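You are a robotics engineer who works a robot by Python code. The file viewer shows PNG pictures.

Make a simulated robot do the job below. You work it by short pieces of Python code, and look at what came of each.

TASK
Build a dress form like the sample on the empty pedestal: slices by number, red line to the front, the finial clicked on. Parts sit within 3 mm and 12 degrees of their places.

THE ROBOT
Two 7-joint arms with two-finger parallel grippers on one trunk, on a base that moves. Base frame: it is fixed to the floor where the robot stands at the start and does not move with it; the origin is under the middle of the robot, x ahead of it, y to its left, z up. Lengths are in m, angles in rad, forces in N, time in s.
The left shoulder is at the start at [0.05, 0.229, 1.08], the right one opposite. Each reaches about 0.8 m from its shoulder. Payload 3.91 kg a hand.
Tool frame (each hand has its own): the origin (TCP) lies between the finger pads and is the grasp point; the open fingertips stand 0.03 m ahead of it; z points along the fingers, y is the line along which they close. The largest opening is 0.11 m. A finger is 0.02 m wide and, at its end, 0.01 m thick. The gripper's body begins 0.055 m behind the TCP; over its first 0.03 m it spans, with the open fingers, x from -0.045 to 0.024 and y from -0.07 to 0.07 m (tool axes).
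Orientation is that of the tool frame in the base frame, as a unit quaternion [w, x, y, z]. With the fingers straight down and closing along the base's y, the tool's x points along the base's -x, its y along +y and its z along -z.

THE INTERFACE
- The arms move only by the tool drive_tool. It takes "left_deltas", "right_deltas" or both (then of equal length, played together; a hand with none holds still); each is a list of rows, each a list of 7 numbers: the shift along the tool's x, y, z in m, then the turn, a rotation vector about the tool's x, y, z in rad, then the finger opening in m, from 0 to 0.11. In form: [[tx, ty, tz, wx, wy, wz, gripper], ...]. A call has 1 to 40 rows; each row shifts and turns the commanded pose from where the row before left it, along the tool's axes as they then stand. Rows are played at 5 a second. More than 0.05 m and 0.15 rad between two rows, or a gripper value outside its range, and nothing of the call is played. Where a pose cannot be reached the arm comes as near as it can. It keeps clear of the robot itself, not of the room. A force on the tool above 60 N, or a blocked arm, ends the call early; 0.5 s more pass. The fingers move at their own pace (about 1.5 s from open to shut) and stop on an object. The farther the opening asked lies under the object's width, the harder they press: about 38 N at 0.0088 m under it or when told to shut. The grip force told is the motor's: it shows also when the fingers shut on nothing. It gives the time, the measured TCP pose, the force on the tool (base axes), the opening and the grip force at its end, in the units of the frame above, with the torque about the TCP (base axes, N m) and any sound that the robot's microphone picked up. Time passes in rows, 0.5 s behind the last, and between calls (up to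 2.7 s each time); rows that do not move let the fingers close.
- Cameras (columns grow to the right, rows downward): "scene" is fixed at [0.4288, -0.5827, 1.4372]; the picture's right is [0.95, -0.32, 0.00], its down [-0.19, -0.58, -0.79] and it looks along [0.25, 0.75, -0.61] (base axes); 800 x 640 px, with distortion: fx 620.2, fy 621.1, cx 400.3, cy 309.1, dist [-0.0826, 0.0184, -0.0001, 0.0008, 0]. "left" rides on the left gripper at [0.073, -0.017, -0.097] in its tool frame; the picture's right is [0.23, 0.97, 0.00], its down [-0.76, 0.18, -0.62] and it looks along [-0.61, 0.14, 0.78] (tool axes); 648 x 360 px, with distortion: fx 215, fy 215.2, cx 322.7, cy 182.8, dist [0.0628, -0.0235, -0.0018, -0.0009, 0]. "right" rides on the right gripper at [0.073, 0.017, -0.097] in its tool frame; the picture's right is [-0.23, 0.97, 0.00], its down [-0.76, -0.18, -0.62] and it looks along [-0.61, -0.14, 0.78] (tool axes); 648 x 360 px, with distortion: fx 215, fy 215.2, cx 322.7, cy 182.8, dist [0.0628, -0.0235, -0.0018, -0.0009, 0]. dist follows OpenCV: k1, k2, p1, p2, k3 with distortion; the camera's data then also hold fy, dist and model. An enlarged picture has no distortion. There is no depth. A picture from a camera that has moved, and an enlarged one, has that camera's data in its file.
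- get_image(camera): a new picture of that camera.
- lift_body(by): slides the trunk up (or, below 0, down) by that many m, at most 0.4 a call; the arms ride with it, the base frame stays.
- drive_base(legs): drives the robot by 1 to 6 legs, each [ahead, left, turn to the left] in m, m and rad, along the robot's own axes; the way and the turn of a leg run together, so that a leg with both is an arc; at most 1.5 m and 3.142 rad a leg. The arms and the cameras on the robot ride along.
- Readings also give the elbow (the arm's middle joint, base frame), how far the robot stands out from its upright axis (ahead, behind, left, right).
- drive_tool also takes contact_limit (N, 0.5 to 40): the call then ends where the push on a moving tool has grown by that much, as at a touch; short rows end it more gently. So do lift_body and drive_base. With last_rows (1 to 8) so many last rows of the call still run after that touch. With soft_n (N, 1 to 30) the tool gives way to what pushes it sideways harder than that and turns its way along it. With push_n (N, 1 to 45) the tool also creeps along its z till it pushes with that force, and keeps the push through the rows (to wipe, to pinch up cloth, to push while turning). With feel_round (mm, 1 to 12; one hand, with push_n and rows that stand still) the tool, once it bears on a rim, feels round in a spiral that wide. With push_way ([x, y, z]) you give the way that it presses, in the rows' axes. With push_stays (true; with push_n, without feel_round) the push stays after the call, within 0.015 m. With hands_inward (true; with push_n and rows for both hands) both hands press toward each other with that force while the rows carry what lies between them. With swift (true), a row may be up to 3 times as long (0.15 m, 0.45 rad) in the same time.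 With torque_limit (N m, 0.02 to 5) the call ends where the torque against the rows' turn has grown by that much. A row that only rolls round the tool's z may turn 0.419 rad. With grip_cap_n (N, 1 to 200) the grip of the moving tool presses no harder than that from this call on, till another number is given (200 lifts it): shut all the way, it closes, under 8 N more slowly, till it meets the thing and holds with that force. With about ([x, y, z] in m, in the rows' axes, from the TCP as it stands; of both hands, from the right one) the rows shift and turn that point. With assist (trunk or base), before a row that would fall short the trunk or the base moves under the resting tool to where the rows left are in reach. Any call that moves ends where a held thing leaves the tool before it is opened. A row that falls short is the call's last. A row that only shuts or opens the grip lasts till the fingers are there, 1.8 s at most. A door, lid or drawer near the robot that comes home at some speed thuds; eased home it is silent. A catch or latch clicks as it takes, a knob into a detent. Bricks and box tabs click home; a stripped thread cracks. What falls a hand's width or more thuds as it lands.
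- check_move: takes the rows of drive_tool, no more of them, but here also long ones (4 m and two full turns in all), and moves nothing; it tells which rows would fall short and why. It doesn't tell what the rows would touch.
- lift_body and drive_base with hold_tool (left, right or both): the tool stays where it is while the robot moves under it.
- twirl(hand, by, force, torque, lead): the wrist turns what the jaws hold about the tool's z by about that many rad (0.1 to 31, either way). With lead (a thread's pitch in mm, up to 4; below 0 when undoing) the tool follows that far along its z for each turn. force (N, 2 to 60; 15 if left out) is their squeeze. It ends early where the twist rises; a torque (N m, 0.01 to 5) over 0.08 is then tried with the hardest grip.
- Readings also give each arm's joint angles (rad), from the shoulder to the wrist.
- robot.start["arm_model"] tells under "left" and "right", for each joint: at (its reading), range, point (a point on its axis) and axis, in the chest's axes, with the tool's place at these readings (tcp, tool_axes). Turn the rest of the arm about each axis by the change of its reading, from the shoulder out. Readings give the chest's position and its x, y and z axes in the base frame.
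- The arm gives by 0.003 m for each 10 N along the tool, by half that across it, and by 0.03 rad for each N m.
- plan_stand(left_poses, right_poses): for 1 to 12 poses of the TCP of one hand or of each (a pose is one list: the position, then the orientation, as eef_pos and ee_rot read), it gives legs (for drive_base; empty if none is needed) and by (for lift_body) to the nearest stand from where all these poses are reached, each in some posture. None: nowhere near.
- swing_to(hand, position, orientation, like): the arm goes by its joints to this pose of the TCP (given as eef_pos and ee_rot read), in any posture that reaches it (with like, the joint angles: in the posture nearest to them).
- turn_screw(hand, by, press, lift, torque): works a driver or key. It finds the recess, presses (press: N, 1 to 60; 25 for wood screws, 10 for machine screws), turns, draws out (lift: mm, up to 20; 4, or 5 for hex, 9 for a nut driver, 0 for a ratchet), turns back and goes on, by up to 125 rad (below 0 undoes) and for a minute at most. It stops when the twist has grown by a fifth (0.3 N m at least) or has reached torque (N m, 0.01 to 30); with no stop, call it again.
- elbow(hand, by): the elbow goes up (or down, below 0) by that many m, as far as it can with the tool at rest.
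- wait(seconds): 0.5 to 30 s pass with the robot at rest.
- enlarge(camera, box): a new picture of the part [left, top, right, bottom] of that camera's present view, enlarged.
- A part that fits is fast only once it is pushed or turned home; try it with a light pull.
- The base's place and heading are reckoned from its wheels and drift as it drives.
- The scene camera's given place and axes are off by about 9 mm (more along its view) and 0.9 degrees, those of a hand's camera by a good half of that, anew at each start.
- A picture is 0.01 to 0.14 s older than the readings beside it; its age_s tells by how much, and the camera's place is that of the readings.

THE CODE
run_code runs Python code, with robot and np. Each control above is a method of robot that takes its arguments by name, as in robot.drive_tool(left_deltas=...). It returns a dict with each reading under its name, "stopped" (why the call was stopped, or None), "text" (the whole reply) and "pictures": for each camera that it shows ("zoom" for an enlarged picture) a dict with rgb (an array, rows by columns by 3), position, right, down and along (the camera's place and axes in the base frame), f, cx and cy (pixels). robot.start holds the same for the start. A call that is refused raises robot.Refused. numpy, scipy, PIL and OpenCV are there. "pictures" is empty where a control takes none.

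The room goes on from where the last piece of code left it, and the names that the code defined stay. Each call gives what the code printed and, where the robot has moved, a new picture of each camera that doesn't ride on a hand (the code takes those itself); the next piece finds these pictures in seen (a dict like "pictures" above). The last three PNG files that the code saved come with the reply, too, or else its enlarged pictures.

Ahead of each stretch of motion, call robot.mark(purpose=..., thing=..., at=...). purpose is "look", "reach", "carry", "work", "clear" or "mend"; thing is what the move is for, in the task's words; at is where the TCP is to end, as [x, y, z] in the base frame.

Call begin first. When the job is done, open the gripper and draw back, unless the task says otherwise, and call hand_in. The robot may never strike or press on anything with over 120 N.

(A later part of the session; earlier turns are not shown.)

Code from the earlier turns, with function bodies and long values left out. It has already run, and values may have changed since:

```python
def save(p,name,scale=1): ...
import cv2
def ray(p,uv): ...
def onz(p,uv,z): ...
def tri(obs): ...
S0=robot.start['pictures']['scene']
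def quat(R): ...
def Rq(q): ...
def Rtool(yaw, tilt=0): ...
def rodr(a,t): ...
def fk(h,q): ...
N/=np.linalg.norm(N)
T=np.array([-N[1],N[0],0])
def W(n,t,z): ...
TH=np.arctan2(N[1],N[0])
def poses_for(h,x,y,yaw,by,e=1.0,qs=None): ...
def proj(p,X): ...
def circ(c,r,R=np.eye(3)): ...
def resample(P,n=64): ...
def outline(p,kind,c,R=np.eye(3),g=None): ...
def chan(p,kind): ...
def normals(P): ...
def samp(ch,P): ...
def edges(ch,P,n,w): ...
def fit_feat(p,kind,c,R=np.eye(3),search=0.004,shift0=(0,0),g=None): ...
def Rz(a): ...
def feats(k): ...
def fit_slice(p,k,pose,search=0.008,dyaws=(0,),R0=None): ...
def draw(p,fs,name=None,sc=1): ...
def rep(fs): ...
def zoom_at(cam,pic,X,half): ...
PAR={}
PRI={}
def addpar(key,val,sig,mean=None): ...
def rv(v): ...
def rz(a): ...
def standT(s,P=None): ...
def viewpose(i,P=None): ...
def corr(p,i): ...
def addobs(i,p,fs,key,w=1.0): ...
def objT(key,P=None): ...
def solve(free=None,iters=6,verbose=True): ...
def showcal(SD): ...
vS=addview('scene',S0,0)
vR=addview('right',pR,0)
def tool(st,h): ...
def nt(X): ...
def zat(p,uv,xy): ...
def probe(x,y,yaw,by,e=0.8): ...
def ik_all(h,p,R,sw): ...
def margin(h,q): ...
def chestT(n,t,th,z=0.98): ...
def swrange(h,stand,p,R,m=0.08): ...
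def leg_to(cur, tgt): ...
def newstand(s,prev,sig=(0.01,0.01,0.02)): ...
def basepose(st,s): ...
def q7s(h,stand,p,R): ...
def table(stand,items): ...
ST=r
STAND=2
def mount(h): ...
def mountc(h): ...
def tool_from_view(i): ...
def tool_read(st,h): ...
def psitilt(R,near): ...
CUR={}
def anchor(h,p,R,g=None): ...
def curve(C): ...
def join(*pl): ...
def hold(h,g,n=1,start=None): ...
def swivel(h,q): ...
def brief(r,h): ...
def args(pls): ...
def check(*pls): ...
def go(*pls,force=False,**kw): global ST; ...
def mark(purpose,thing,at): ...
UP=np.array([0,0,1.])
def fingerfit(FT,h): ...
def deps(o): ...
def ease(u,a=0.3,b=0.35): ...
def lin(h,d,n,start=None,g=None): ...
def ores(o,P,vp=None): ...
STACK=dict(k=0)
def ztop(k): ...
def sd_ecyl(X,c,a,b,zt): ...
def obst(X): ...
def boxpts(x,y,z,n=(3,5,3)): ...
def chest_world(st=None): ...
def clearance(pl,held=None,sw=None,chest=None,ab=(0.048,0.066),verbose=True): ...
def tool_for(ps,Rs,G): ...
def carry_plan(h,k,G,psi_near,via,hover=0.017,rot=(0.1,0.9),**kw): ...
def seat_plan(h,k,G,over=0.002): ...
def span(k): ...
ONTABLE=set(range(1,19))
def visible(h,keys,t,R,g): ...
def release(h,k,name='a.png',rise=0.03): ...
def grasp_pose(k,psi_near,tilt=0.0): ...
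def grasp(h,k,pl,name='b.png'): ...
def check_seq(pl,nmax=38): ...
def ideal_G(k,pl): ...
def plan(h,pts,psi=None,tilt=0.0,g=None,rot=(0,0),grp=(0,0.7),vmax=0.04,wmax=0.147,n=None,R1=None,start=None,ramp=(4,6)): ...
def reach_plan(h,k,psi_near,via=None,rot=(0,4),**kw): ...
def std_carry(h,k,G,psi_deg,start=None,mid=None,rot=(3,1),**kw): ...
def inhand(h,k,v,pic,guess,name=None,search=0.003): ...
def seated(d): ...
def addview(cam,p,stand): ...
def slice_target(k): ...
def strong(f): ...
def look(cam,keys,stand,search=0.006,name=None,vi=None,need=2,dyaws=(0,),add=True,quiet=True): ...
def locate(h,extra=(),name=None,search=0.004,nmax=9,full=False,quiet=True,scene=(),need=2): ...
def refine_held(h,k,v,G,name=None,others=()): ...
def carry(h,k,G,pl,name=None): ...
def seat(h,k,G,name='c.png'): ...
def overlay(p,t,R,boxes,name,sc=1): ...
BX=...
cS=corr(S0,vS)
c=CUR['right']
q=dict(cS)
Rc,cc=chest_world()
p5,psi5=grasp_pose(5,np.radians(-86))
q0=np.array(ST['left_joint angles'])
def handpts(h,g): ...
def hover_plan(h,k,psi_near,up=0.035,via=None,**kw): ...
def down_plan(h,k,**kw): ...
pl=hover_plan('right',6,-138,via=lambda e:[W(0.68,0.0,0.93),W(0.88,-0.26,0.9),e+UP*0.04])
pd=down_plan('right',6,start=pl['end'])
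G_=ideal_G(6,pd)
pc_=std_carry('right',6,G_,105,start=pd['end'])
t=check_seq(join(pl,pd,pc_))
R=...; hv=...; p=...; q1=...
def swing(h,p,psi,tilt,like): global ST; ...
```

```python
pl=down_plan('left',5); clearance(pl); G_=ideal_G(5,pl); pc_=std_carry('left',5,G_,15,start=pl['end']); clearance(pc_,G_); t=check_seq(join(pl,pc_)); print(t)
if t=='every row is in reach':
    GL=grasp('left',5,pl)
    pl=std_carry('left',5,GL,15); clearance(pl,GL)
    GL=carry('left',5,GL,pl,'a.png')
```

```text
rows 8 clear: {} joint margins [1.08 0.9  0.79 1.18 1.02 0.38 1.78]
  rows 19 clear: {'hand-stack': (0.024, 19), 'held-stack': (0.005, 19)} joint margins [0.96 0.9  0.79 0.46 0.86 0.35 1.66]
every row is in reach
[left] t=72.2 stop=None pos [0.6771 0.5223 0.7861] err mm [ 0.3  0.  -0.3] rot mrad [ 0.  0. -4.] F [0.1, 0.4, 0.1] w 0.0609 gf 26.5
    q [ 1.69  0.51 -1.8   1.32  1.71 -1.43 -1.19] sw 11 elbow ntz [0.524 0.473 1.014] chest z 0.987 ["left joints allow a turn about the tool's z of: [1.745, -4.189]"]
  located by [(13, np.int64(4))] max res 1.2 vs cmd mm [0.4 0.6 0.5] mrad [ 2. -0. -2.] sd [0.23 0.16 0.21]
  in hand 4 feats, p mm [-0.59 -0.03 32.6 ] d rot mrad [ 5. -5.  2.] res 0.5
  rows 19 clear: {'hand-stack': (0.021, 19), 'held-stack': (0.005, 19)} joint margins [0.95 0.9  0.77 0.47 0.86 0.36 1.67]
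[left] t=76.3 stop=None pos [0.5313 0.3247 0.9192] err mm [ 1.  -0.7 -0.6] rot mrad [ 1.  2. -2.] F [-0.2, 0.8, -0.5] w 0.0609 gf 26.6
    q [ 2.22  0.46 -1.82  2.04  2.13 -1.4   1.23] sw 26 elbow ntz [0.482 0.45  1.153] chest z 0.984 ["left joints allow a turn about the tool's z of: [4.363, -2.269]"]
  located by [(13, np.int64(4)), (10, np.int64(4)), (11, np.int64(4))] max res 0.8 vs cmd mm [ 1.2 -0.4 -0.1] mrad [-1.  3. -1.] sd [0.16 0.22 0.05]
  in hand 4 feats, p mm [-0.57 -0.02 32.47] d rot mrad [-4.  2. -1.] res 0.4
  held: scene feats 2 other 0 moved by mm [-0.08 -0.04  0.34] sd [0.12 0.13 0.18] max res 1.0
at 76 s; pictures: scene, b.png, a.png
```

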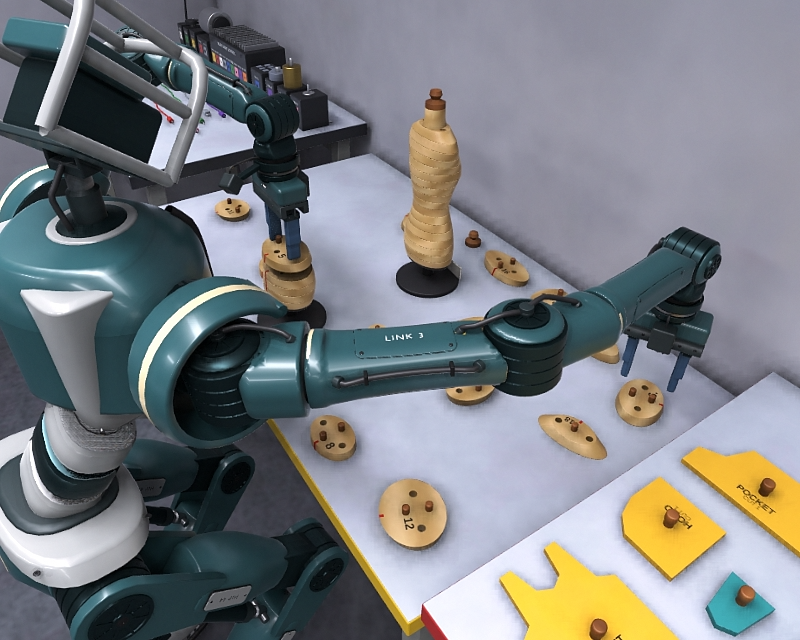

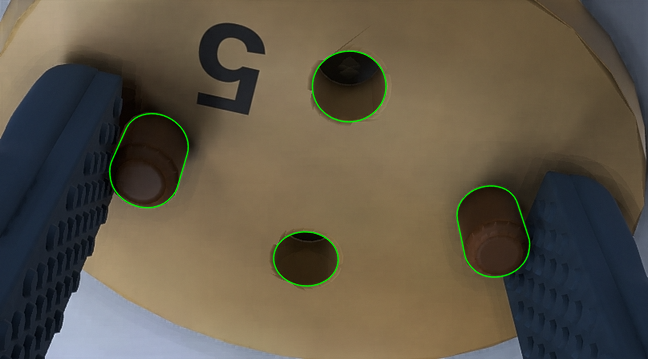

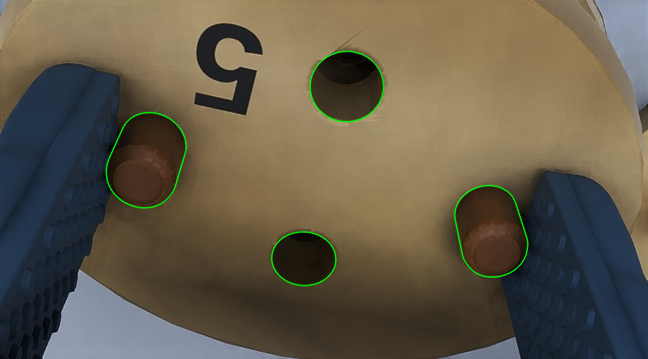

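```python
GL,d=seat('left',5,GL)
if seated(d):
    release('left',5)
    Rc,cc=chest_world(); park=Rc@np.array([0.39,0.38,0])+cc; park[2]=0.92; c=CUR['left']['p']
    pk=plan('left',[c*0.6+park*0.4+UP*0.02,park],psi=np.radians(25)); clearance(pk); print(nt(park),check(pk))
    locate('right'); pl=down_plan('right',6); clearance(pl,sw=1)
```

```text
trim mm [ -1.3    0.59 -17.33] mrad [-2.4 -8.9 -0.6]
[left] t=78.8 stop=None pos [0.5315 0.3255 0.9025] err mm [ 1.2 -0.1  2.1] rot mrad [-1.  1.  1.] F [-0.2, -0.2, 3.3] w 0.0609 gf 26.4
    q [ 2.2   0.47 -1.84  2.07  2.08 -1.36  1.25] sw 26 elbow ntz [0.486 0.456 1.147] chest z 0.984 ["left joints allow a turn about the tool's z of: [4.363, -2.269]"]
  located by [(13, np.int64(4)), (10, np.int64(4)), (11, np.int64(4))] max res 0.7 vs cmd mm [0.2 0.1 1.9] mrad [-0. -1.  0.] sd [0.15 0.21 0.05]
  in hand 4 feats, p mm [-0.52 -0.03 32.4 ] d rot mrad [ 2. -1.  0.] res 0.1
  held: scene feats 2 other 0 moved by mm [-0.1  -0.04  0.23] sd [0.12 0.13 0.18] max res 0.8
  slice vs place mm [ 0.23  0.13 -0.1 ]
[left] t=80.7 stop=None pos [0.5298 0.326  0.9317] err mm [-0.7  0.3 -0.6] rot mrad [ 2.  3. -1.] F [-0.2, 0.5, -0.4] w 0.0757 gf 0.1
    q [ 2.24  0.47 -1.8   2.04  2.15 -1.41  1.22] sw 26 elbow ntz [0.475 0.453 1.16 ] chest z 0.984 ["left joints allow a turn about the tool's z of: [4.363, -2.269]"]
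  located by [('s', np.int64(4)), (13, np.int64(3)), (10, np.int64(4)), (11, np.int64(4)), ('scene', np.int64(3))] max res 0.4 vs cmd mm [-0.3 -0.6 -0.8] mrad [ 1.  1. -0.] sd [0.27 0.26 0.25]
  slice 5 on stack: mm [ 1.06 -0.24 -0.03] deg 0.0
  rows 13 clear: {'hand-stack': (0.021, 1)} joint margins [ 0.07  0.87 -0.29  0.41  0.68  0.59  1.78]
[[0.5801 0.5067 0.92  ]] every row is in reach
  located by [(6, np.int64(4)), (18, np.int64(2)), (10, np.int64(2))] max res 0.4 vs cmd mm [-0.4  0.2 -0.5] mrad [ 0. -1.  2.] sd [0.13 0.17 0.18]
  rows 5 clear: {'hand-wall': (0.037, 0)} joint margins [1.33 1.19 0.94 0.64 1.3  0.4  2.63]
at 81 s; pictures: scene, c.png, a.png
```

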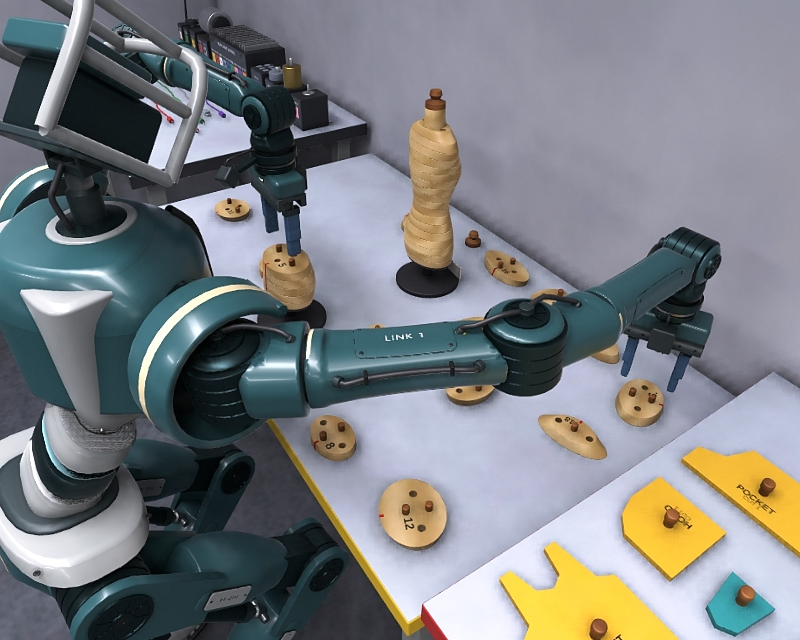

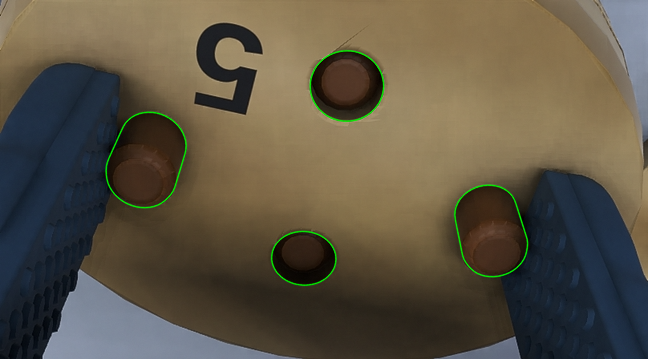

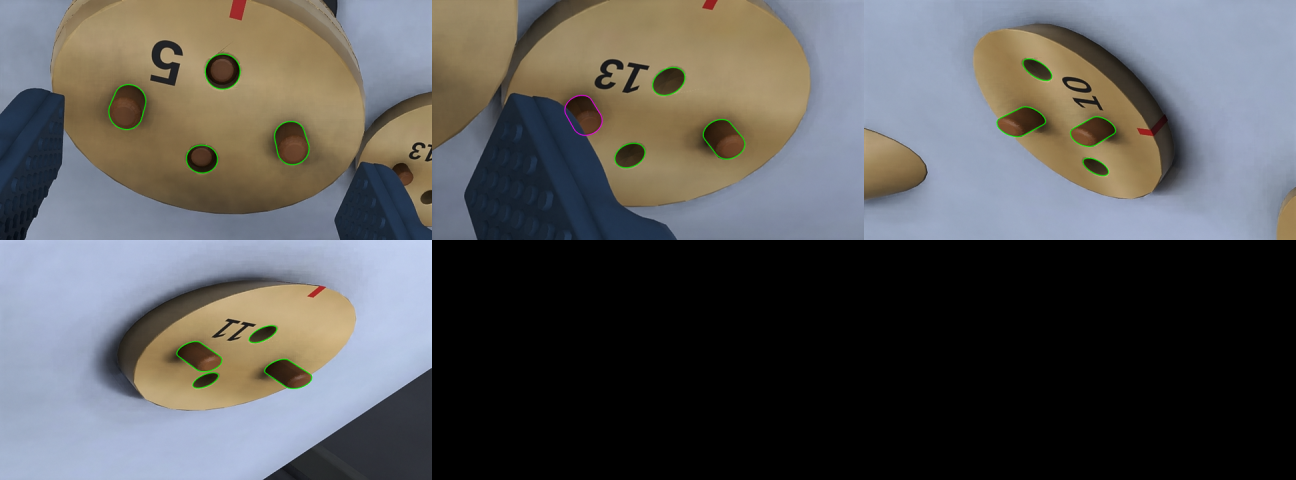

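```python
def grasp(h,k,pl,name='b.png',also=()):
    mark('reach','slice %d'%k,pl['end']['p'])
    p2=hold(h,pl['end']['g'],1,pl['end']); p3=hold(h,span(k)-0.008,3 if also else 1,p2['end'])
    r=go(join(pl,p2,p3),*also); ONTABLE.discard(k)
    if r['stopped']: raise RuntimeError(r['stopped'])
    v,pic=locate(h); t,R=tool_from_view(v); Ro,to=objT(('t',k))
    return inhand(h,k,v,pic,(R.T@(to-t),R.T@Ro),name,search=0.004)
park=Rc@np.array([0.46,0.33,0])+cc; park[2]=0.91; c=CUR['left']['p']
pk=plan('left',[c*0.6+park*0.4+UP*0.02,park],psi=np.radians(25)); clearance(pk); print(nt(park),check(pk))
pl=down_plan('right',6,n=len(pk['rows'])-3)
GH=grasp('right',6,pl,also=[pk])
pl=std_carry('right',6,GH,105); clearance(pl,GH)
GH=carry('right',6,GH,pl,'a.png')
```

```text
rows 12 clear: {'hand-stack': (0.02, 1)} joint margins [0.48 0.87 0.11 0.48 0.7  0.59 1.78]
[[0.6597 0.474  0.91  ]] every row is in reach
[right] t=83.7 stop=None pos [ 1.0052 -0.0446  0.7864] err mm [ 0.4  0.9 -0. ] rot mrad [-1.  8.  3.] F [0.3, 0.0, -0.8] w 0.0387 gf 25.8
    q [ 1.59  0.79 -1.66  0.67 -1.5   1.53 -0.38] sw 5 elbow ntz [ 0.659 -0.313  0.986] chest z 0.985 ["left joints allow a turn about the tool's z of: [3.491, -2.443]", "right joints allow a turn about the tool's z of: [3.316, -2.618]"]
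[left] t=83.7 stop=None pos [0.5186 0.6247 0.9091] err mm [-0.4 -0.3 -0.9] rot mrad [-6. -1.  5.] F [-0.5, 0.2, 0.5] w 0.0757 gf 0.0
    q [ 2.15  1.03 -1.99  1.68  1.87 -1.63  0.56] sw 9 elbow ntz [0.373 0.565 1.076] chest z 0.985 ["left joints allow a turn about the tool's z of: [3.491, -2.443]", "right joints allow a turn about the tool's z of: [3.316, -2.618]"]
  located by [] max res -1.0 vs cmd mm [-0.3  1.1  0.9] mrad [-1.  7.  2.] sd [0.7 0.7 0.7]
  in hand 4 feats, p mm [-0.46 -0.06 33.13] d rot mrad [ 4. -9.  1.] res 0.8
  rows 36 clear: {'hand-stack': (0.022, 36), 'hand-wall': (0.038, 0), 'held-stack': (0.005, 36)} joint margins [0.93 0.49 0.75 0.66 1.37 0.26 0.21]
[right] t=91.1 stop=None pos [0.5316 0.3249 0.9326] err mm [ 1.1 -0.5 -1.8] rot mrad [ 2. -1. -0.] F [0.0, -0.2, -0.4] w 0.0387 gf 26.3
    q [ 1.81  0.08 -1.36  1.74 -1.29  1.76 -2.79] sw 2 elbow ntz [ 0.685 -0.101  1.061] chest z 0.985 ["right joints allow a turn about the tool's z of: [6.283, -0.175]"]
  located by [(14, np.int64(4))] max res 0.1 vs cmd mm [-0.3 -1.5  0.3] mrad [-0. -1.  1.] sd [0.52 0.39 0.58]
  in hand 4 feats, p mm [-0.24 -0.02 32.89] d rot mrad [-3.  3. -0.] res 0.1
  held: scene feats 3 other 0 moved by mm [ 0.29  0.12 -0.62] sd [0.16 0.49 0.33] max res 0.6
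at 91 s; pictures: scene, b.png, a.png
```

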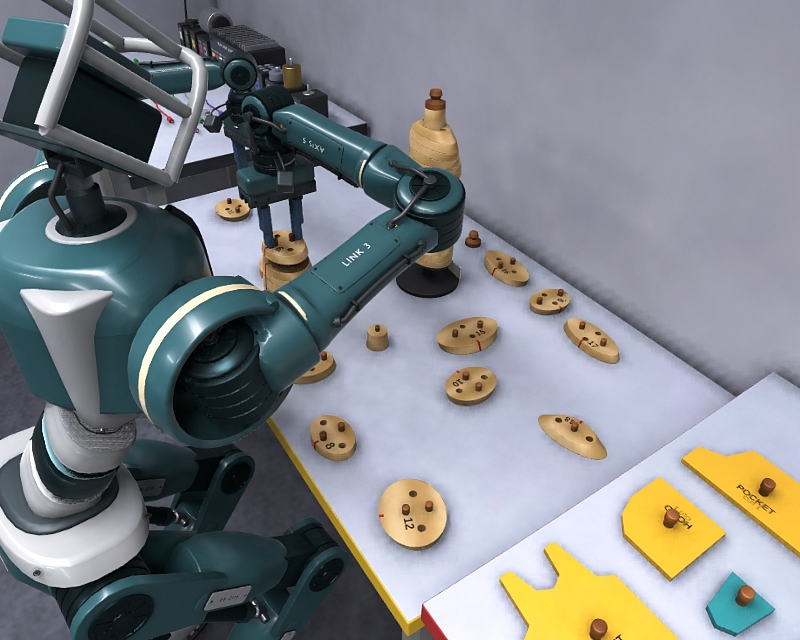

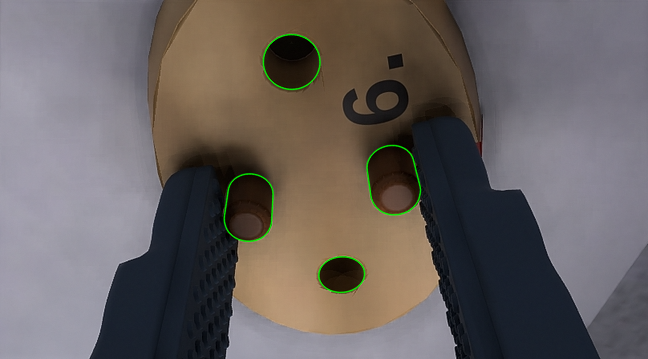

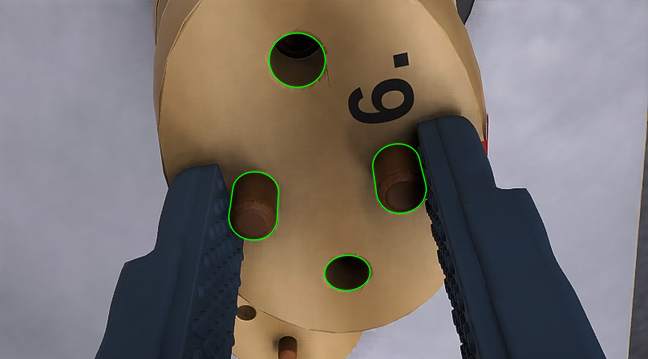

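```python
GH,d=seat('right',6,GH)
if seated(d):
    release('right',6)
    c=CUR['right']['p']
    pl=reach_plan('right',7,97,via=lambda p:[np.r_[c[:2]*0.4+p[:2]*0.6,c[2]+0.008],np.r_[p[:2],c[2]-0.005]-T*0.008,np.r_[p[:2],c[2]-0.06]-T*0.005]); clearance(pl)
    G_=ideal_G(7,pl)
    mid7=lambda c,p,zt:[c+UP*0.05-T*0.01,np.r_[c[:2],zt-0.04]-T*0.025,np.r_[c[:2],zt+0.01]-T*0.01]
    pc_=std_carry('right',7,G_,-165,start=pl['end'],mid=mid7,rot=(3,1)); clearance(pc_,G_,ab=(0.036,0.052)); print(check_seq(join(pl,pc_)))
```

```text
trim mm [ -0.03   1.53 -16.93] mrad [ 3.7 -0.8 -1.1]
[right] t=94.3 stop=stopped in row 11 (right hand): the force on the tool changed by as much as was asked; the commanded pose now lies on the row's line, as far along as the tool got pos [0.5316 0.3265 0.9163] err mm [1.2 1.1 1. ] rot mrad [-3. -1. -2.] F [-0.1, -0.1, 0.5] w 0.0387 gf 26.1
    q [ 1.78  0.08 -1.38  1.76 -1.32  1.73 -2.78] sw 2 elbow ntz [ 0.684 -0.103  1.054] chest z 0.985 ["right joints allow a turn about the tool's z of: [6.283, -0.175]", "stopped in row 11 (right hand): the force on the tool changed by as much as was asked; the commanded pose now lies on the row's line, as far along as the tool got"]
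  located by [(13, np.int64(2)), (14, np.int64(4))] max res 0.5 vs cmd mm [-0.2  0.7  0.7] mrad [-1. -1. -3.] sd [0.28 0.29 0.35]
  in hand 4 feats, p mm [-0.15  0.02 32.75] d rot mrad [ 1. -4.  0.] res 0.3
  held: scene feats 3 other 0 moved by mm [ 0.17 -0.15  0.47] sd [0.12 0.32 0.26] max res 0.8
  slice vs place mm [ 0.05  0.37 -0.6 ]
[right] t=95.8 stop=None pos [0.5317 0.3257 0.9454] err mm [ 1.2 -0.4 -0.8] rot mrad [-2. -0.  1.] F [-0.3, -0.2, 0.4] w 0.0535 gf 0.1
    q [ 1.83  0.08 -1.34  1.71 -1.28  1.78 -2.79] sw 2 elbow ntz [ 0.683 -0.101  1.069] chest z 0.985 ["right joints allow a turn about the tool's z of: [6.283, -0.175]"]
  located by [('s', np.int64(4)), (13, np.int64(4)), (14, np.int64(4)), ('scene', np.int64(4))] max res 0.7 vs cmd mm [ 0.1 -0.4  0.2] mrad [-1. -0.  0.] sd [0.24 0.28 0.33]
  slice 6 on stack: mm [ 0.65  0.03 -0.43] deg -0.2
  rows 12 clear: {'hand-stack': (0.022, 0)} joint margins [1.12 0.47 0.95 0.16 1.27 0.23 0.22]
  rows 38 clear: {'hand-stack': (0.023, 38), 'held-stack': (0.005, 38)} joint margins [1.06 0.47 0.95 0.15 1.27 0.19 0.51]
every row is in reach
at 96 s; pictures: scene, c.png, a.png
```

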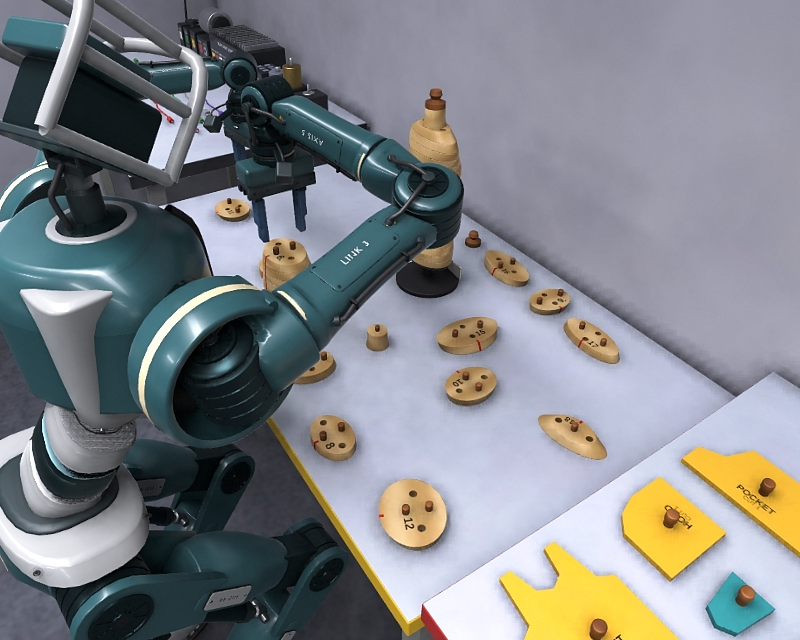

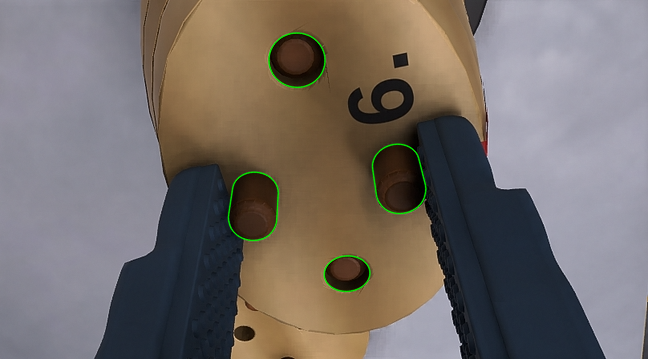

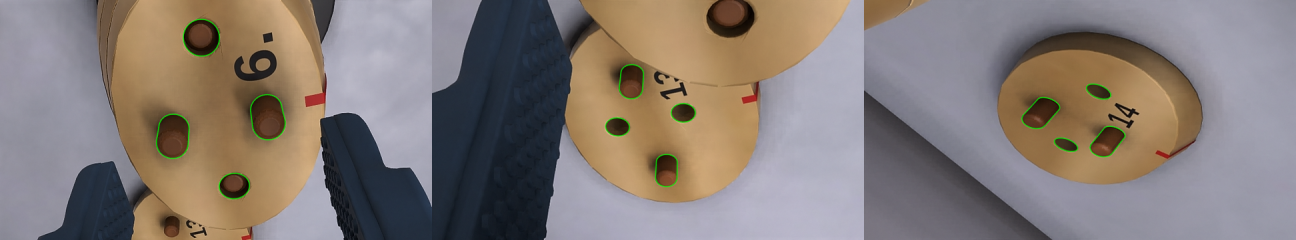

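```python
for k in range(1,7): PRI[('s',k)][0][2]=ztop(k); PRI[('s',k)][1][:]=[0.002,0.002,0.00015,0.02]
def release(h,k,name='a.png',rise=0.03):
    ps,Rs=slice_target(k); c=CUR[h]
    p1=hold(h,span(k)+0.014); p2=plan(h,[c['p']+UP*rise],tilt=c['tilt'],R1=c['R'],start=p1['end'],n=4)
    mark('clear','slice %d'%k,p2['end']['p']); go(join(p1,p2))
    addpar(('s',k),np.r_[ps[:2],ztop(k),np.arctan2(Rs[1,0],Rs[0,0])],[0.002,0.002,0.00015,0.02]); STACK['k']=k
    v,pic=locate(h,[('s',k)],name=name,full=True)
    a=PAR[('s',k)]; b=PAR[('t',0)]; print('  slice %d on stack: mm'%k,np.round((a[:3]-np.r_[b[:2],ztop(k)])*1e3,2),'deg %.1f'%np.degrees((a[3]-b[3]+np.pi)%(2*np.pi)-np.pi))
    return v,pic
solve(); print([np.round((PAR[('s',k)][:3]-np.r_[PAR[('t',0)][:2],ztop(k)])*1e3,2) for k in range(1,7)])
def sub(pl,i,j): return dict(h=pl['h'],rows=pl['rows'][i:j],P=pl['P'][i:j+1],Rs=pl['Rs'][i:j+1])
clearance(sub(pl,3,12)); clearance(sub(pc_,0,26),G_,ab=(0.036,0.052))
GH=grasp('right',7,pl)
pl=std_carry('right',7,GH,-165,mid=mid7); clearance(pl,GH,ab=(0.036,0.052))
GH=carry('right',7,GH,pl,'a.png')
```

```text
rms 0.28 max 2.7 n 1199
[array([-0.19,  0.16, -0.12]), array([-0.35, -0.31, -0.1 ]), array([-0.62, -0.77, -0.12]), array([ 1.22, -0.24, -0.12]), array([ 1.08, -0.21, -0.07]), array([ 0.66, -0.16, -0.22])]
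  rows 9 clear: {'hand-stack': (0.027, 9)} joint margins [1.12 0.61 0.95 0.16 1.27 0.23 0.32]
  rows 26 clear: {'hand-stack': (0.027, 0), 'held-stack': (0.039, 0)} joint margins [1.06 0.7  0.95 0.15 1.27 0.19 0.51]
[right] t=99.3 stop=None pos [0.5337 0.1855 0.7832] err mm [ 0.3 -0.6 -3.2] rot mrad [1. 2. 5.] F [0.4, 0.8, -0.4] w 0.0605 gf 26.3
    q [ 1.53  0.5  -1.57  2.35 -1.61  1.58 -2.5 ] sw -2 elbow ntz [ 0.692 -0.225  0.972] chest z 0.982 ["right joints allow a turn about the tool's z of: [5.411, -0.349]"]
  located by [] max res -1.0 vs cmd mm [-0.2  0.  -1.4] mrad [1. 2. 3.] sd [0.7 0.7 0.7]
  in hand 4 feats, p mm [-0.42 -0.02 31.36] d rot mrad [-0. -5. -0.] res 0.6
  rows 38 clear: {'hand-stack': (0.02, 38), 'held-stack': (0.005, 38)} joint margins [1.1  0.46 1.   0.15 1.26 0.15 0.51]
[right] t=107.0 stop=None pos [0.5307 0.3236 0.9476] err mm [ 0.4 -2.3  1. ] rot mrad [ 6. -3. -1.] F [0.7, -0.2, -0.3] w 0.0605 gf 26.7
    q [ 2.39  0.05 -1.89  1.72 -0.77  1.28  1.63] sw 45 elbow ntz [ 0.6   -0.114  1.208] chest z 0.986 ["right joints allow a turn about the tool's z of: [1.92, -4.887]"]
  located by [(13, np.int64(4)), (8, np.int64(4))] max res 0.4 vs cmd mm [ 0.1 -0.9  1.7] mrad [ 7. -6. -1.] sd [0.31 0.22 0.14]
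  in hand 4 feats, p mm [-0.42  0.01 31.2 ] d rot mrad [0. 0. 0.] res 0.1
  held: scene feats 0 other 0 moved by mm [ 0.01  0.03 -0.  ] sd [0.22 0.22 0.3 ] max res 0.1
at 107 s; pictures: scene, b.png, a.png
```

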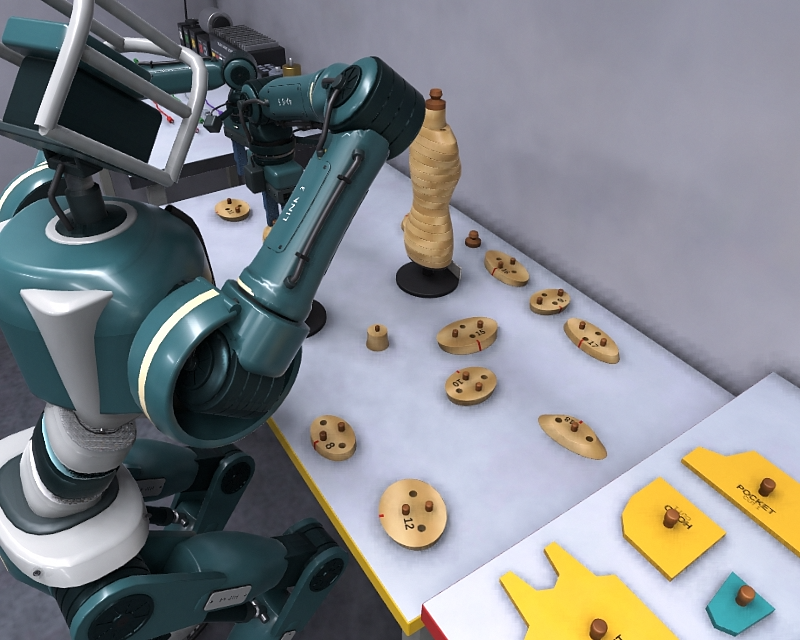

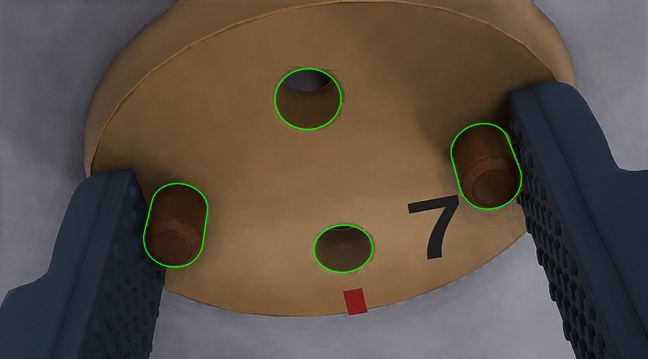

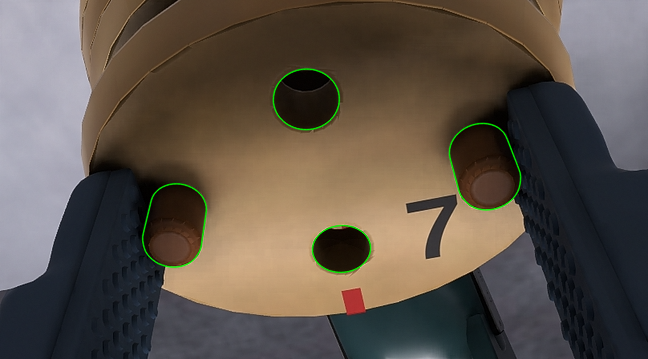

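```python
GH,d=seat('right',7,GH)
if seated(d):
    release('right',7)
    for stand in [(0.22,0.10,0),(0.22,0.05,0),(0.20,0.10,5),(0.24,0.16,0)]:
        table(stand,[(8,'right'),(12,'right'),(10,'right')])
    for stand in [(0.25,0.05,45),(0.25,0.02,45),(0.27,0.04,35)]:
        table(stand,[(9,'right'),(10,'right'),(15,'right'),(16,'right'),(17,'right')])
```

```text
trim mm [ -0.08   0.88 -18.88] mrad [-7.2  6.1  1.6]
[right] t=110.0 stop=stopped in row 11 (right hand): the force on the tool changed by as much as was asked; the commanded pose now lies on the row's line, as far along as the tool got pos [0.5313 0.3248 0.9285] err mm [ 0.9 -1.1  1.1] rot mrad [-3.  1.  1.] F [-0.5, -0.6, 0.2] w 0.0605 gf 26.3
    q [ 2.36  0.04 -1.91  1.74 -0.79  1.25  1.64] sw 45 elbow ntz [ 0.602 -0.108  1.202] chest z 0.986 ["right joints allow a turn about the tool's z of: [1.92, -4.887]", "stopped in row 11 (right hand): the force on the tool changed by as much as was asked; the commanded pose now lies on the row's line, as far along as the tool got"]
  located by [(13, np.int64(4)), (8, np.int64(4))] max res 0.5 vs cmd mm [0.2 0.6 1.9] mrad [-1. -3. -1.] sd [0.3  0.21 0.13]
  in hand 4 feats, p mm [-0.41  0.01 31.2 ] d rot mrad [-1. -1. -0.] res 0.3
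  held: scene feats 0 other 0 moved by mm [0.06 0.04 0.05] sd [0.21 0.21 0.3 ] max res 0.2
  slice vs place mm [ 0.35  0.6  -0.04]
[right] t=111.5 stop=None pos [0.5299 0.3265 0.9578] err mm [-0.6 -0.  -1.5] rot mrad [-1.  3.  2.] F [-0.4, -0.3, -0.1] w 0.076 gf 0.0
    q [ 2.4   0.05 -1.87  1.69 -0.76  1.32  1.62] sw 45 elbow ntz [ 0.598 -0.109  1.208] chest z 0.986 ["right joints allow a turn about the tool's z of: [1.92, -4.887]"]
  located by [('s', np.int64(4)), (13, np.int64(4)), (8, np.int64(4)), ('scene', 0)] max res 0.5 vs cmd mm [ 0.3 -0.3  0. ] mrad [0. 2. 1.] sd [0.34 0.27 0.22]
  slice 7 on stack: mm [ 1.08  0.57 -0.01] deg -0.1
(0.22, 0.1, 0)
 8 right psi pick  -72 place  -75  -18  -17  -18  -22c -32c e2.41 |   -0f  -2   -7  -15  -26  e1.46
 8 right psi pick  108 place  105  162  163  162  158c 148c e2.41 |  180f 178  173  165  154  e1.46
12 right psi pick  -98 place  -75  -33  -32  -33c -38c -50c e2.16 |   -2f  -4  -10  -18  -28  e1.34
12 right psi pick   82 place  105  147  148  147c 142c 130c e2.16 |  178f 176  170  162  152  e1.34
10 right psi pick -162 place  -75   36   37   36   30   20c e1.43 |   -1f  -3   -8  -16  -27  e1.41
10 right psi pick   18 place  105 -144 -143 -144 -150 -160c e1.43 |  179f 177  172  164  153  e1.41
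(0.22, 0.05, 0)
 8 right psi pick  -72 place  -75   -8   -7   -8  -12  -22c e2.38 |   -3f  -4   -8  -15  -24  e1.27
 8 right psi pick  108 place  105  172  173  172  168  158c e2.38 |  177f 176  172  165  156  e1.27
12 right psi pick  -98 place  -75  -22  -21  -22c -27c -38c e2.23 |   -5f  -7  -11  -18  -26  e1.14
12 right psi pick   82 place  105  158  159  158c 153c 142c e2.23 |  175f 173  169  162  154  e1.14
10 right psi pick -162 place  -75   42   43   41   36   25c e1.41 |   -4f  -5   -9  -16  -25  e1.21
10 right psi pick   18 place  105 -138 -137 -139 -144 -155c e1.41 |  176f 175  171  164  155  e1.21
(0.2, 0.1, 5)
 8 right psi pick  -72 place  -75  -19  -18  -19  -23c -33c e2.41 |   -0f  -2   -7  -15  -26  e1.48
 8 right psi pick  108 place  105  161  162  161  157c 147c e2.41 |  180f 178  173  165  154  e1.48
12 right psi pick  -98 place  -75  -34  -33a -34a -39c -51c e2.15 |   -2f  -4  -10  -18  -28  e1.36
12 right psi pick   82 place  105  146  147a 146a 141c 129c e2.15 |  178f 176  170  162  152  e1.36
10 right psi pick -162 place  -75   36   37   35   30   19c e1.42 |   -1f  -3   -8  -17  -27  e1.42
10 right psi pick   18 place  105 -144 -143 -145 -150 -161c e1.42 |  179f 177  172  163  153  e1.42
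(0.24, 0.16, 0)
 8 right psi pick  -72 place  -75  -30d -29d -30c -33c -43c e2.47 |    4f   2   -5  -14  -27  e1.71
 8 right psi pick  108 place  105  150d 151d 150c 147c 137c e2.47 | -176f-178  175  166  153  e1.71
12 right psi pick  -98 place  -75  -46  -45a -46a -51c -63c e2.10 |    3f  -0   -7  -17  -29  e1.59
12 right psi pick   82 place  105  134  135a 134a 129c 117c e2.10 | -177f 180  173  163  151  e1.59
10 right psi pick -162 place  -75   32   33   31   25   14c e1.51 |    4f   1   -6  -16  -28  e1.66
10 right psi pick   18 place  105 -148 -147 -149 -155 -166c e1.51 | -176f-179  174  164  152  e1.66
(0.25, 0.05, 45)
 9 right psi pick  -78 place -165  -60  -59  -61  -64c -71c e0.82 |  130f 124  115  103   88c e2.05
 9 right psi pick  102 place   15  120  121  119  116c 109c e0.82 |  -50f -56  -65  -77  -92c e2.05
10 right psi pick -162 place  -75   49   50a  49a  44a  33a e2.19 |   40f  34   24   12   -3a e2.02
10 right psi pick   18 place  105 -131 -130a-131a-136a-147a e2.19 | -140f-146 -156 -168  177a e2.02
15 right psi pick  -79 place -165  -25  -24  -25c -31c -43c e1.90 |  129f 121f 111   98   84a e1.84
15 right psi pick  101 place   15  155  156  155c 149c 137c e1.90 |  -51f -59f -69  -82  -96a e1.84
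16 right psi pick  -80 place  -75  -57  -57  -57  -59  -62c e0.40 |   39f  31f  20    7   -7a e1.80
16 right psi pick  100 place  105  123  123  123  121  118c e0.40 | -141f-149f-160 -173  173a e1.80
17 right psi pick -168 place -165   21   22   20   16c   9c e0.92 |  128f 120f 109   97   83a e1.76
17 right psi pick   12 place   15 -159 -158 -160 -164c-171c e0.92 |  -52f -60f -71  -83  -97a e1.76
(0.25, 0.02, 45)
 9 right psi pick  -78 place -165  -58  -57  -59  -62c -68c e0.79 |  129f 124  115  104   89  e1.96
 9 right psi pick  102 place   15  122  123  121  118c 112c e0.79 |  -51f -56  -65  -76  -91  e1.96
10 right psi pick -162 place  -75   55   56a  55a  50a  39a e2.20 |   39f  33   24   13   -1  e1.93
10 right psi pick   18 place  105 -125 -124a-125a-130a-141a e2.20 | -141f-147 -156 -167  179  e1.93
15 right psi pick  -79 place -165  -21  -20  -22c -27c -39c e1.88 |  127f 121f 111   99   86a e1.76
15 right psi pick  101 place   15  159  160  158c 153c 141c e1.88 |  -53f -59f -69  -81  -94a e1.76
16 right psi pick  -80 place  -75   far  far  far  far  far |   37f  30f  20    9   -5a e1.71
16 right psi pick  100 place  105   far  far  far  far  far | -143f-150f-160 -171  175a e1.71
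17 right psi pick -168 place -165   25   26   24   20c  13c e0.94 |  127f 120f 110   98   85a e1.67
17 right psi pick   12 place   15 -155 -154 -156 -160c-167c e0.94 |  -53f -60f -70  -82  -95a e1.67
(0.27, 0.04, 35)
 9 right psi pick  -78 place -165  -59  -58  -59  -63  -68c e0.71 |  127f 122  114  103   89  e1.91
 9 right psi pick  102 place   15  121  122  121  117  112c e0.71 |  -53f -58  -66  -77  -91  e1.91
10 right psi pick -162 place  -75   57   58a  57a  52a  41c e2.19 |   37f  32   23   12   -2  e1.88
10 right psi pick   18 place  105 -123 -122a-123a-128a-139c e2.19 | -143f-148 -157 -168  178  e1.88
15 right psi pick  -79 place -165  -20  -19  -21  -27c -38c e1.84 |  125f 119f 110   99   85  e1.71
15 right psi pick  101 place   15  160  161  159  153c 142c e1.84 |  -55f -61f -70  -81  -95  e1.71
16 right psi pick  -80 place  -75   far  far  far  far  far |   35f  29f  19    8   -5  e1.67
16 right psi pick  100 place  105   far  far  far  far  far | -145f-151f-161 -172  175  e1.67
17 right psi pick -168 place -165   25   26   25   20c  13c e0.91 |  124f 118f 108   97   84  e1.62
17 right psi pick   12 place   15 -155 -154 -155 -160c-167c e0.91 |  -56f -62f -72  -83  -96  e1.62
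at 112 s; pictures: scene, c.png, a.png
```

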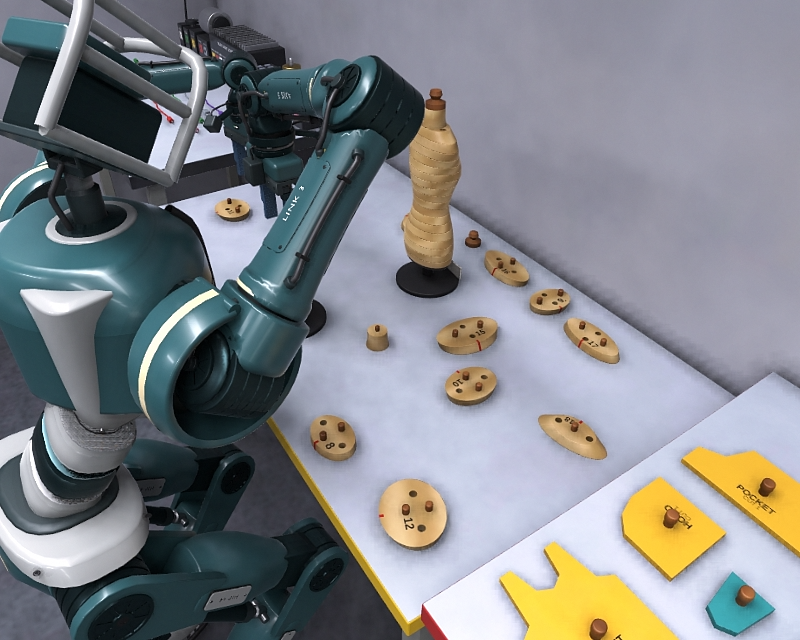

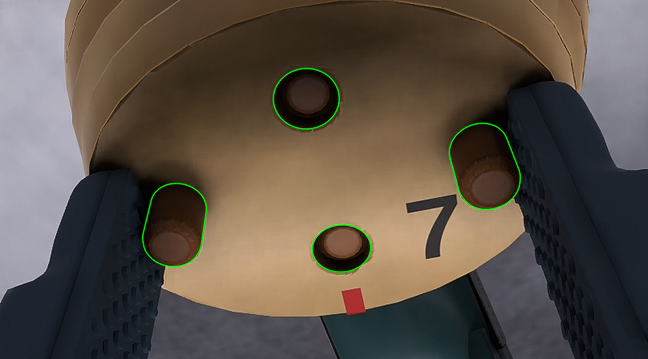

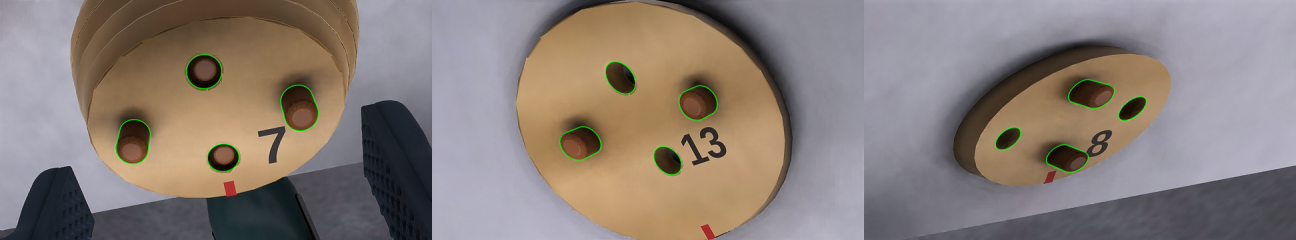

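```python
def stand_xy(s): return np.r_[W(s[0],s[1],0)[:2],TH+np.radians(s[2])]
def premap(s,p,psi):
    """the pose now that the base move to stand s carries to (p,psi)"""
    b=basepose(ST,STAND); e=stand_xy(s); q=rz(b[2]-e[2])@(p-np.r_[e[:2],0])+np.r_[b[:2],0]; return q,psi+b[2]-e[2]
def sweep_poses(s,m=10):
    b=basepose(ST,STAND); lg=leg_to(b,stand_xy(s)); out=[]
    for u in np.linspace(0,1,m+1):
        th=lg[2]*u; V=np.eye(2) if abs(th)<1e-6 else np.array([[np.sin(th),-(1-np.cos(th))],[1-np.cos(th),np.sin(th)]])/th
        out.append(np.r_[b[:2]+rz(b[2])[:2,:2]@V@(np.array(lg[:2])*u),b[2]+th])
    return out,lg
def sweep_check(s,ends=None,held=None):
    B,lg=sweep_poses(s); z=ST['chest position'][2]; b=B[0]
    print('  base path n,t,deg',[(round(x[:2]@N[:2],3),round(x[:2]@T[:2],3),round(np.degrees(x[2]-TH))) for x in B[::2]])
    for h in ['left','right']:
        c=(ends or {}).get(h,CUR[h]); best={}
        for x in B:
            D=rz(x[2]-b[2]); p=D@(c['p']-np.r_[b[:2],0])+np.r_[x[:2],0]
            r,_=clearance(dict(h=h,rows=np.array([[0]*6+[c['g']]]),P=[p],Rs=[D@c['R']]),held=(held or {}).get(h),chest=(rz(x[2]),np.r_[x[:2],z]),verbose=False)
            for k,val in r.items(): best[k]=min(best.get(k,9),val[0])
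        print('  sweep',h,'ends at',np.round(nt(p)[0],3),{k:round(float(x),3) for k,x in best.items() if x<0.06})
def drive(s,lg=None):
    global ST,STAND
    b=basepose(ST,STAND); lg=lg or leg_to(b,stand_xy(s)); r=robot.drive_base(legs=[lg]); ST=r
    newstand(STAND+1,STAND,(0.012,0.012,0.025)); STAND+=1; b2=basepose(ST,STAND); D=rz(b2[2]-b[2])
    for h in CUR:
        c=CUR[h]; c['p']=D@(c['p']-np.r_[b[:2],0])+np.r_[b2[:2],0]; c['R']=D@c['R']; c['psi']+=b2[2]-b[2]
    print('drive',np.round(lg,3),'stop',r['stopped'],[l for l in r['text'].split('\n') if not any(l.startswith(x) for x in ('t:','left_','right_','trunk travel','robot x','stands out','chest '))])
    return r
def relocate(extra={},search=0.02,names=('a.png','b.png')):
    vs=[]
    for h,nm in zip(['right','left'],names):
        t,R=tool_read(ST,h); keys=list(extra.get(h,[]))+visible(h,[('t',k) for k in ONTABLE],t,R,0)[:6]
        v,pic,got=look(h,keys,STAND,name=nm,need=4,search=search); vs.append((h,v))
        print(' ',h,[(k,int(sum(f['good'] for f in fs))) for k,(p,fs) in got.items()])
        solve(free=[('stand',STAND)]+[('view',x) for _,x in vs],verbose=False)
    SD=solve(free=[('stand',STAND)]+[('view',x) for _,x in vs]); print('  stand',np.round(PAR[('stand',STAND)]*1e3,1),'+-',np.round(SD[('stand',STAND)]*1e3,1))
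    for h,v in vs: anchor(h,*tool_from_view(v))
    b=basepose(ST,STAND); print('  base n,t,deg %.3f %.3f %.1f'%(b[:2]@N[:2],b[:2]@T[:2],np.degrees(b[2]-TH)))
S3=(0.135,0.03,20)
p8,psi8=grasp_pose(8,np.radians(-72)); q,ps=premap(S3,p8+UP*0.07,psi8); c=CUR['right']['p']; print(nt(q),np.degrees(ps))
pl=plan('right',[c*0.65+q*0.35+UP*0.05,q],psi=ps,g=span(8)+0.018); clearance(pl,sw=25); print(check(pl))
sweep_check(S3,{'right':pl['end']})
```

```text
[[ 0.6592 -0.1363  0.8567]] -79.20198296826926
  rows 14 clear: {'hand-stack': (0.015, 4)} joint margins [ 0.28  0.5  -0.04  0.19  1.67  0.48  1.22]
every row is in reach
  base path n,t,deg [(np.float64(0.288), np.float64(0.047), 13), (np.float64(0.257), np.float64(0.045), 15), (np.float64(0.226), np.float64(0.042), 16), (np.float64(0.196), np.float64(0.039), 17), (np.float64(0.165), np.float64(0.035), 19), (np.float64(0.135), np.float64(0.03), 20)]
  sweep left ends at [0.454 0.498 0.91 ] {}
  sweep right ends at [ 0.525 -0.108  0.857] {}
at 112 s; pictures: scene
```

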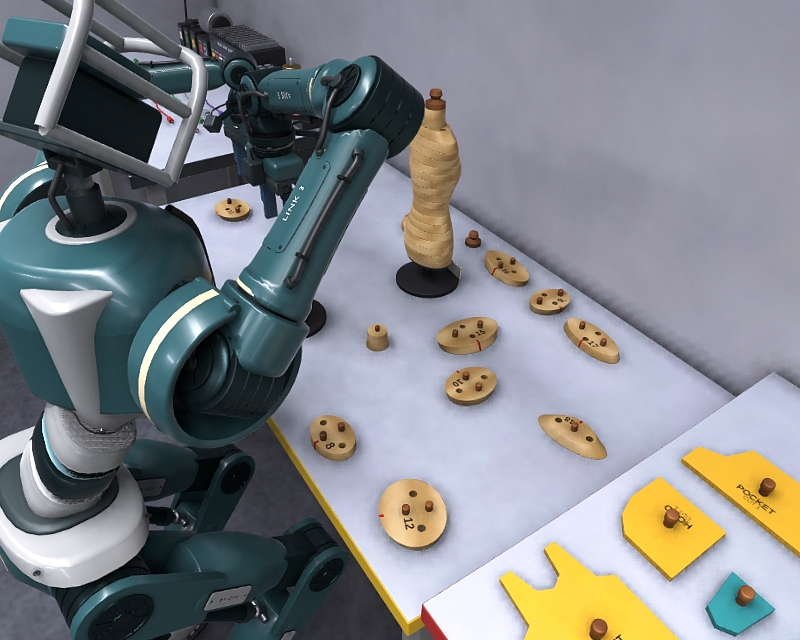

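```python
pl=plan('right',[c*0.6+q*0.4+UP*0.075,q],psi=ps,g=span(8)+0.018); clearance(pl,sw=25)
mark('reach','slice 8',p8); go(pl); drive(S3); relocate()
pl=down_plan('right',8); clearance(pl); G_=ideal_G(8,pl); pc_=std_carry('right',8,G_,-75,start=pl['end']); clearance(pc_,G_,ab=(0.036,0.05)); print(check_seq(join(pl,pc_)))
```

```text
rows 14 clear: {'hand-stack': (0.02, 1)} joint margins [ 0.28  0.5  -0.04  0.19  1.67  0.48  1.22]
[right] t=114.6 stop=None pos [0.6726 0.0341 0.8562] err mm [ 0.3 -0.  -0.5] rot mrad [-5.  4. -3.] F [-0.5, 0.0, 0.7] w 0.0577 gf 0.1
    q [ 2.14  1.23 -1.96  2.33 -1.33  1.56 -0.22] sw 6 elbow ntz [ 0.558 -0.419  1.044] chest z 0.985 ["right joints allow a turn about the tool's z of: [3.142, -2.793]"]
drive [-0.151  0.027  0.119] stop None []
  right [(('t', 8), 4), (('t', 10), 4)]
  left [(('t', 13), 4)]
rms 0.21 max 0.4 n 24
  stand [-6.1  4.9 19.2] +- [0.6 0.5 0.8]
  base n,t,deg 0.134 0.030 19.9
  rows 8 clear: {} joint margins [0.82 1.31 0.61 0.17 1.29 0.44 2.79]
  rows 16 clear: {'hand-stack': (0.023, 16), 'held-stack': (0.005, 16)} joint margins [0.82 0.6  0.65 0.17 1.29 0.21 2.8 ]
every row is in reach
at 116 s; pictures: scene, a.png, b.png
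```

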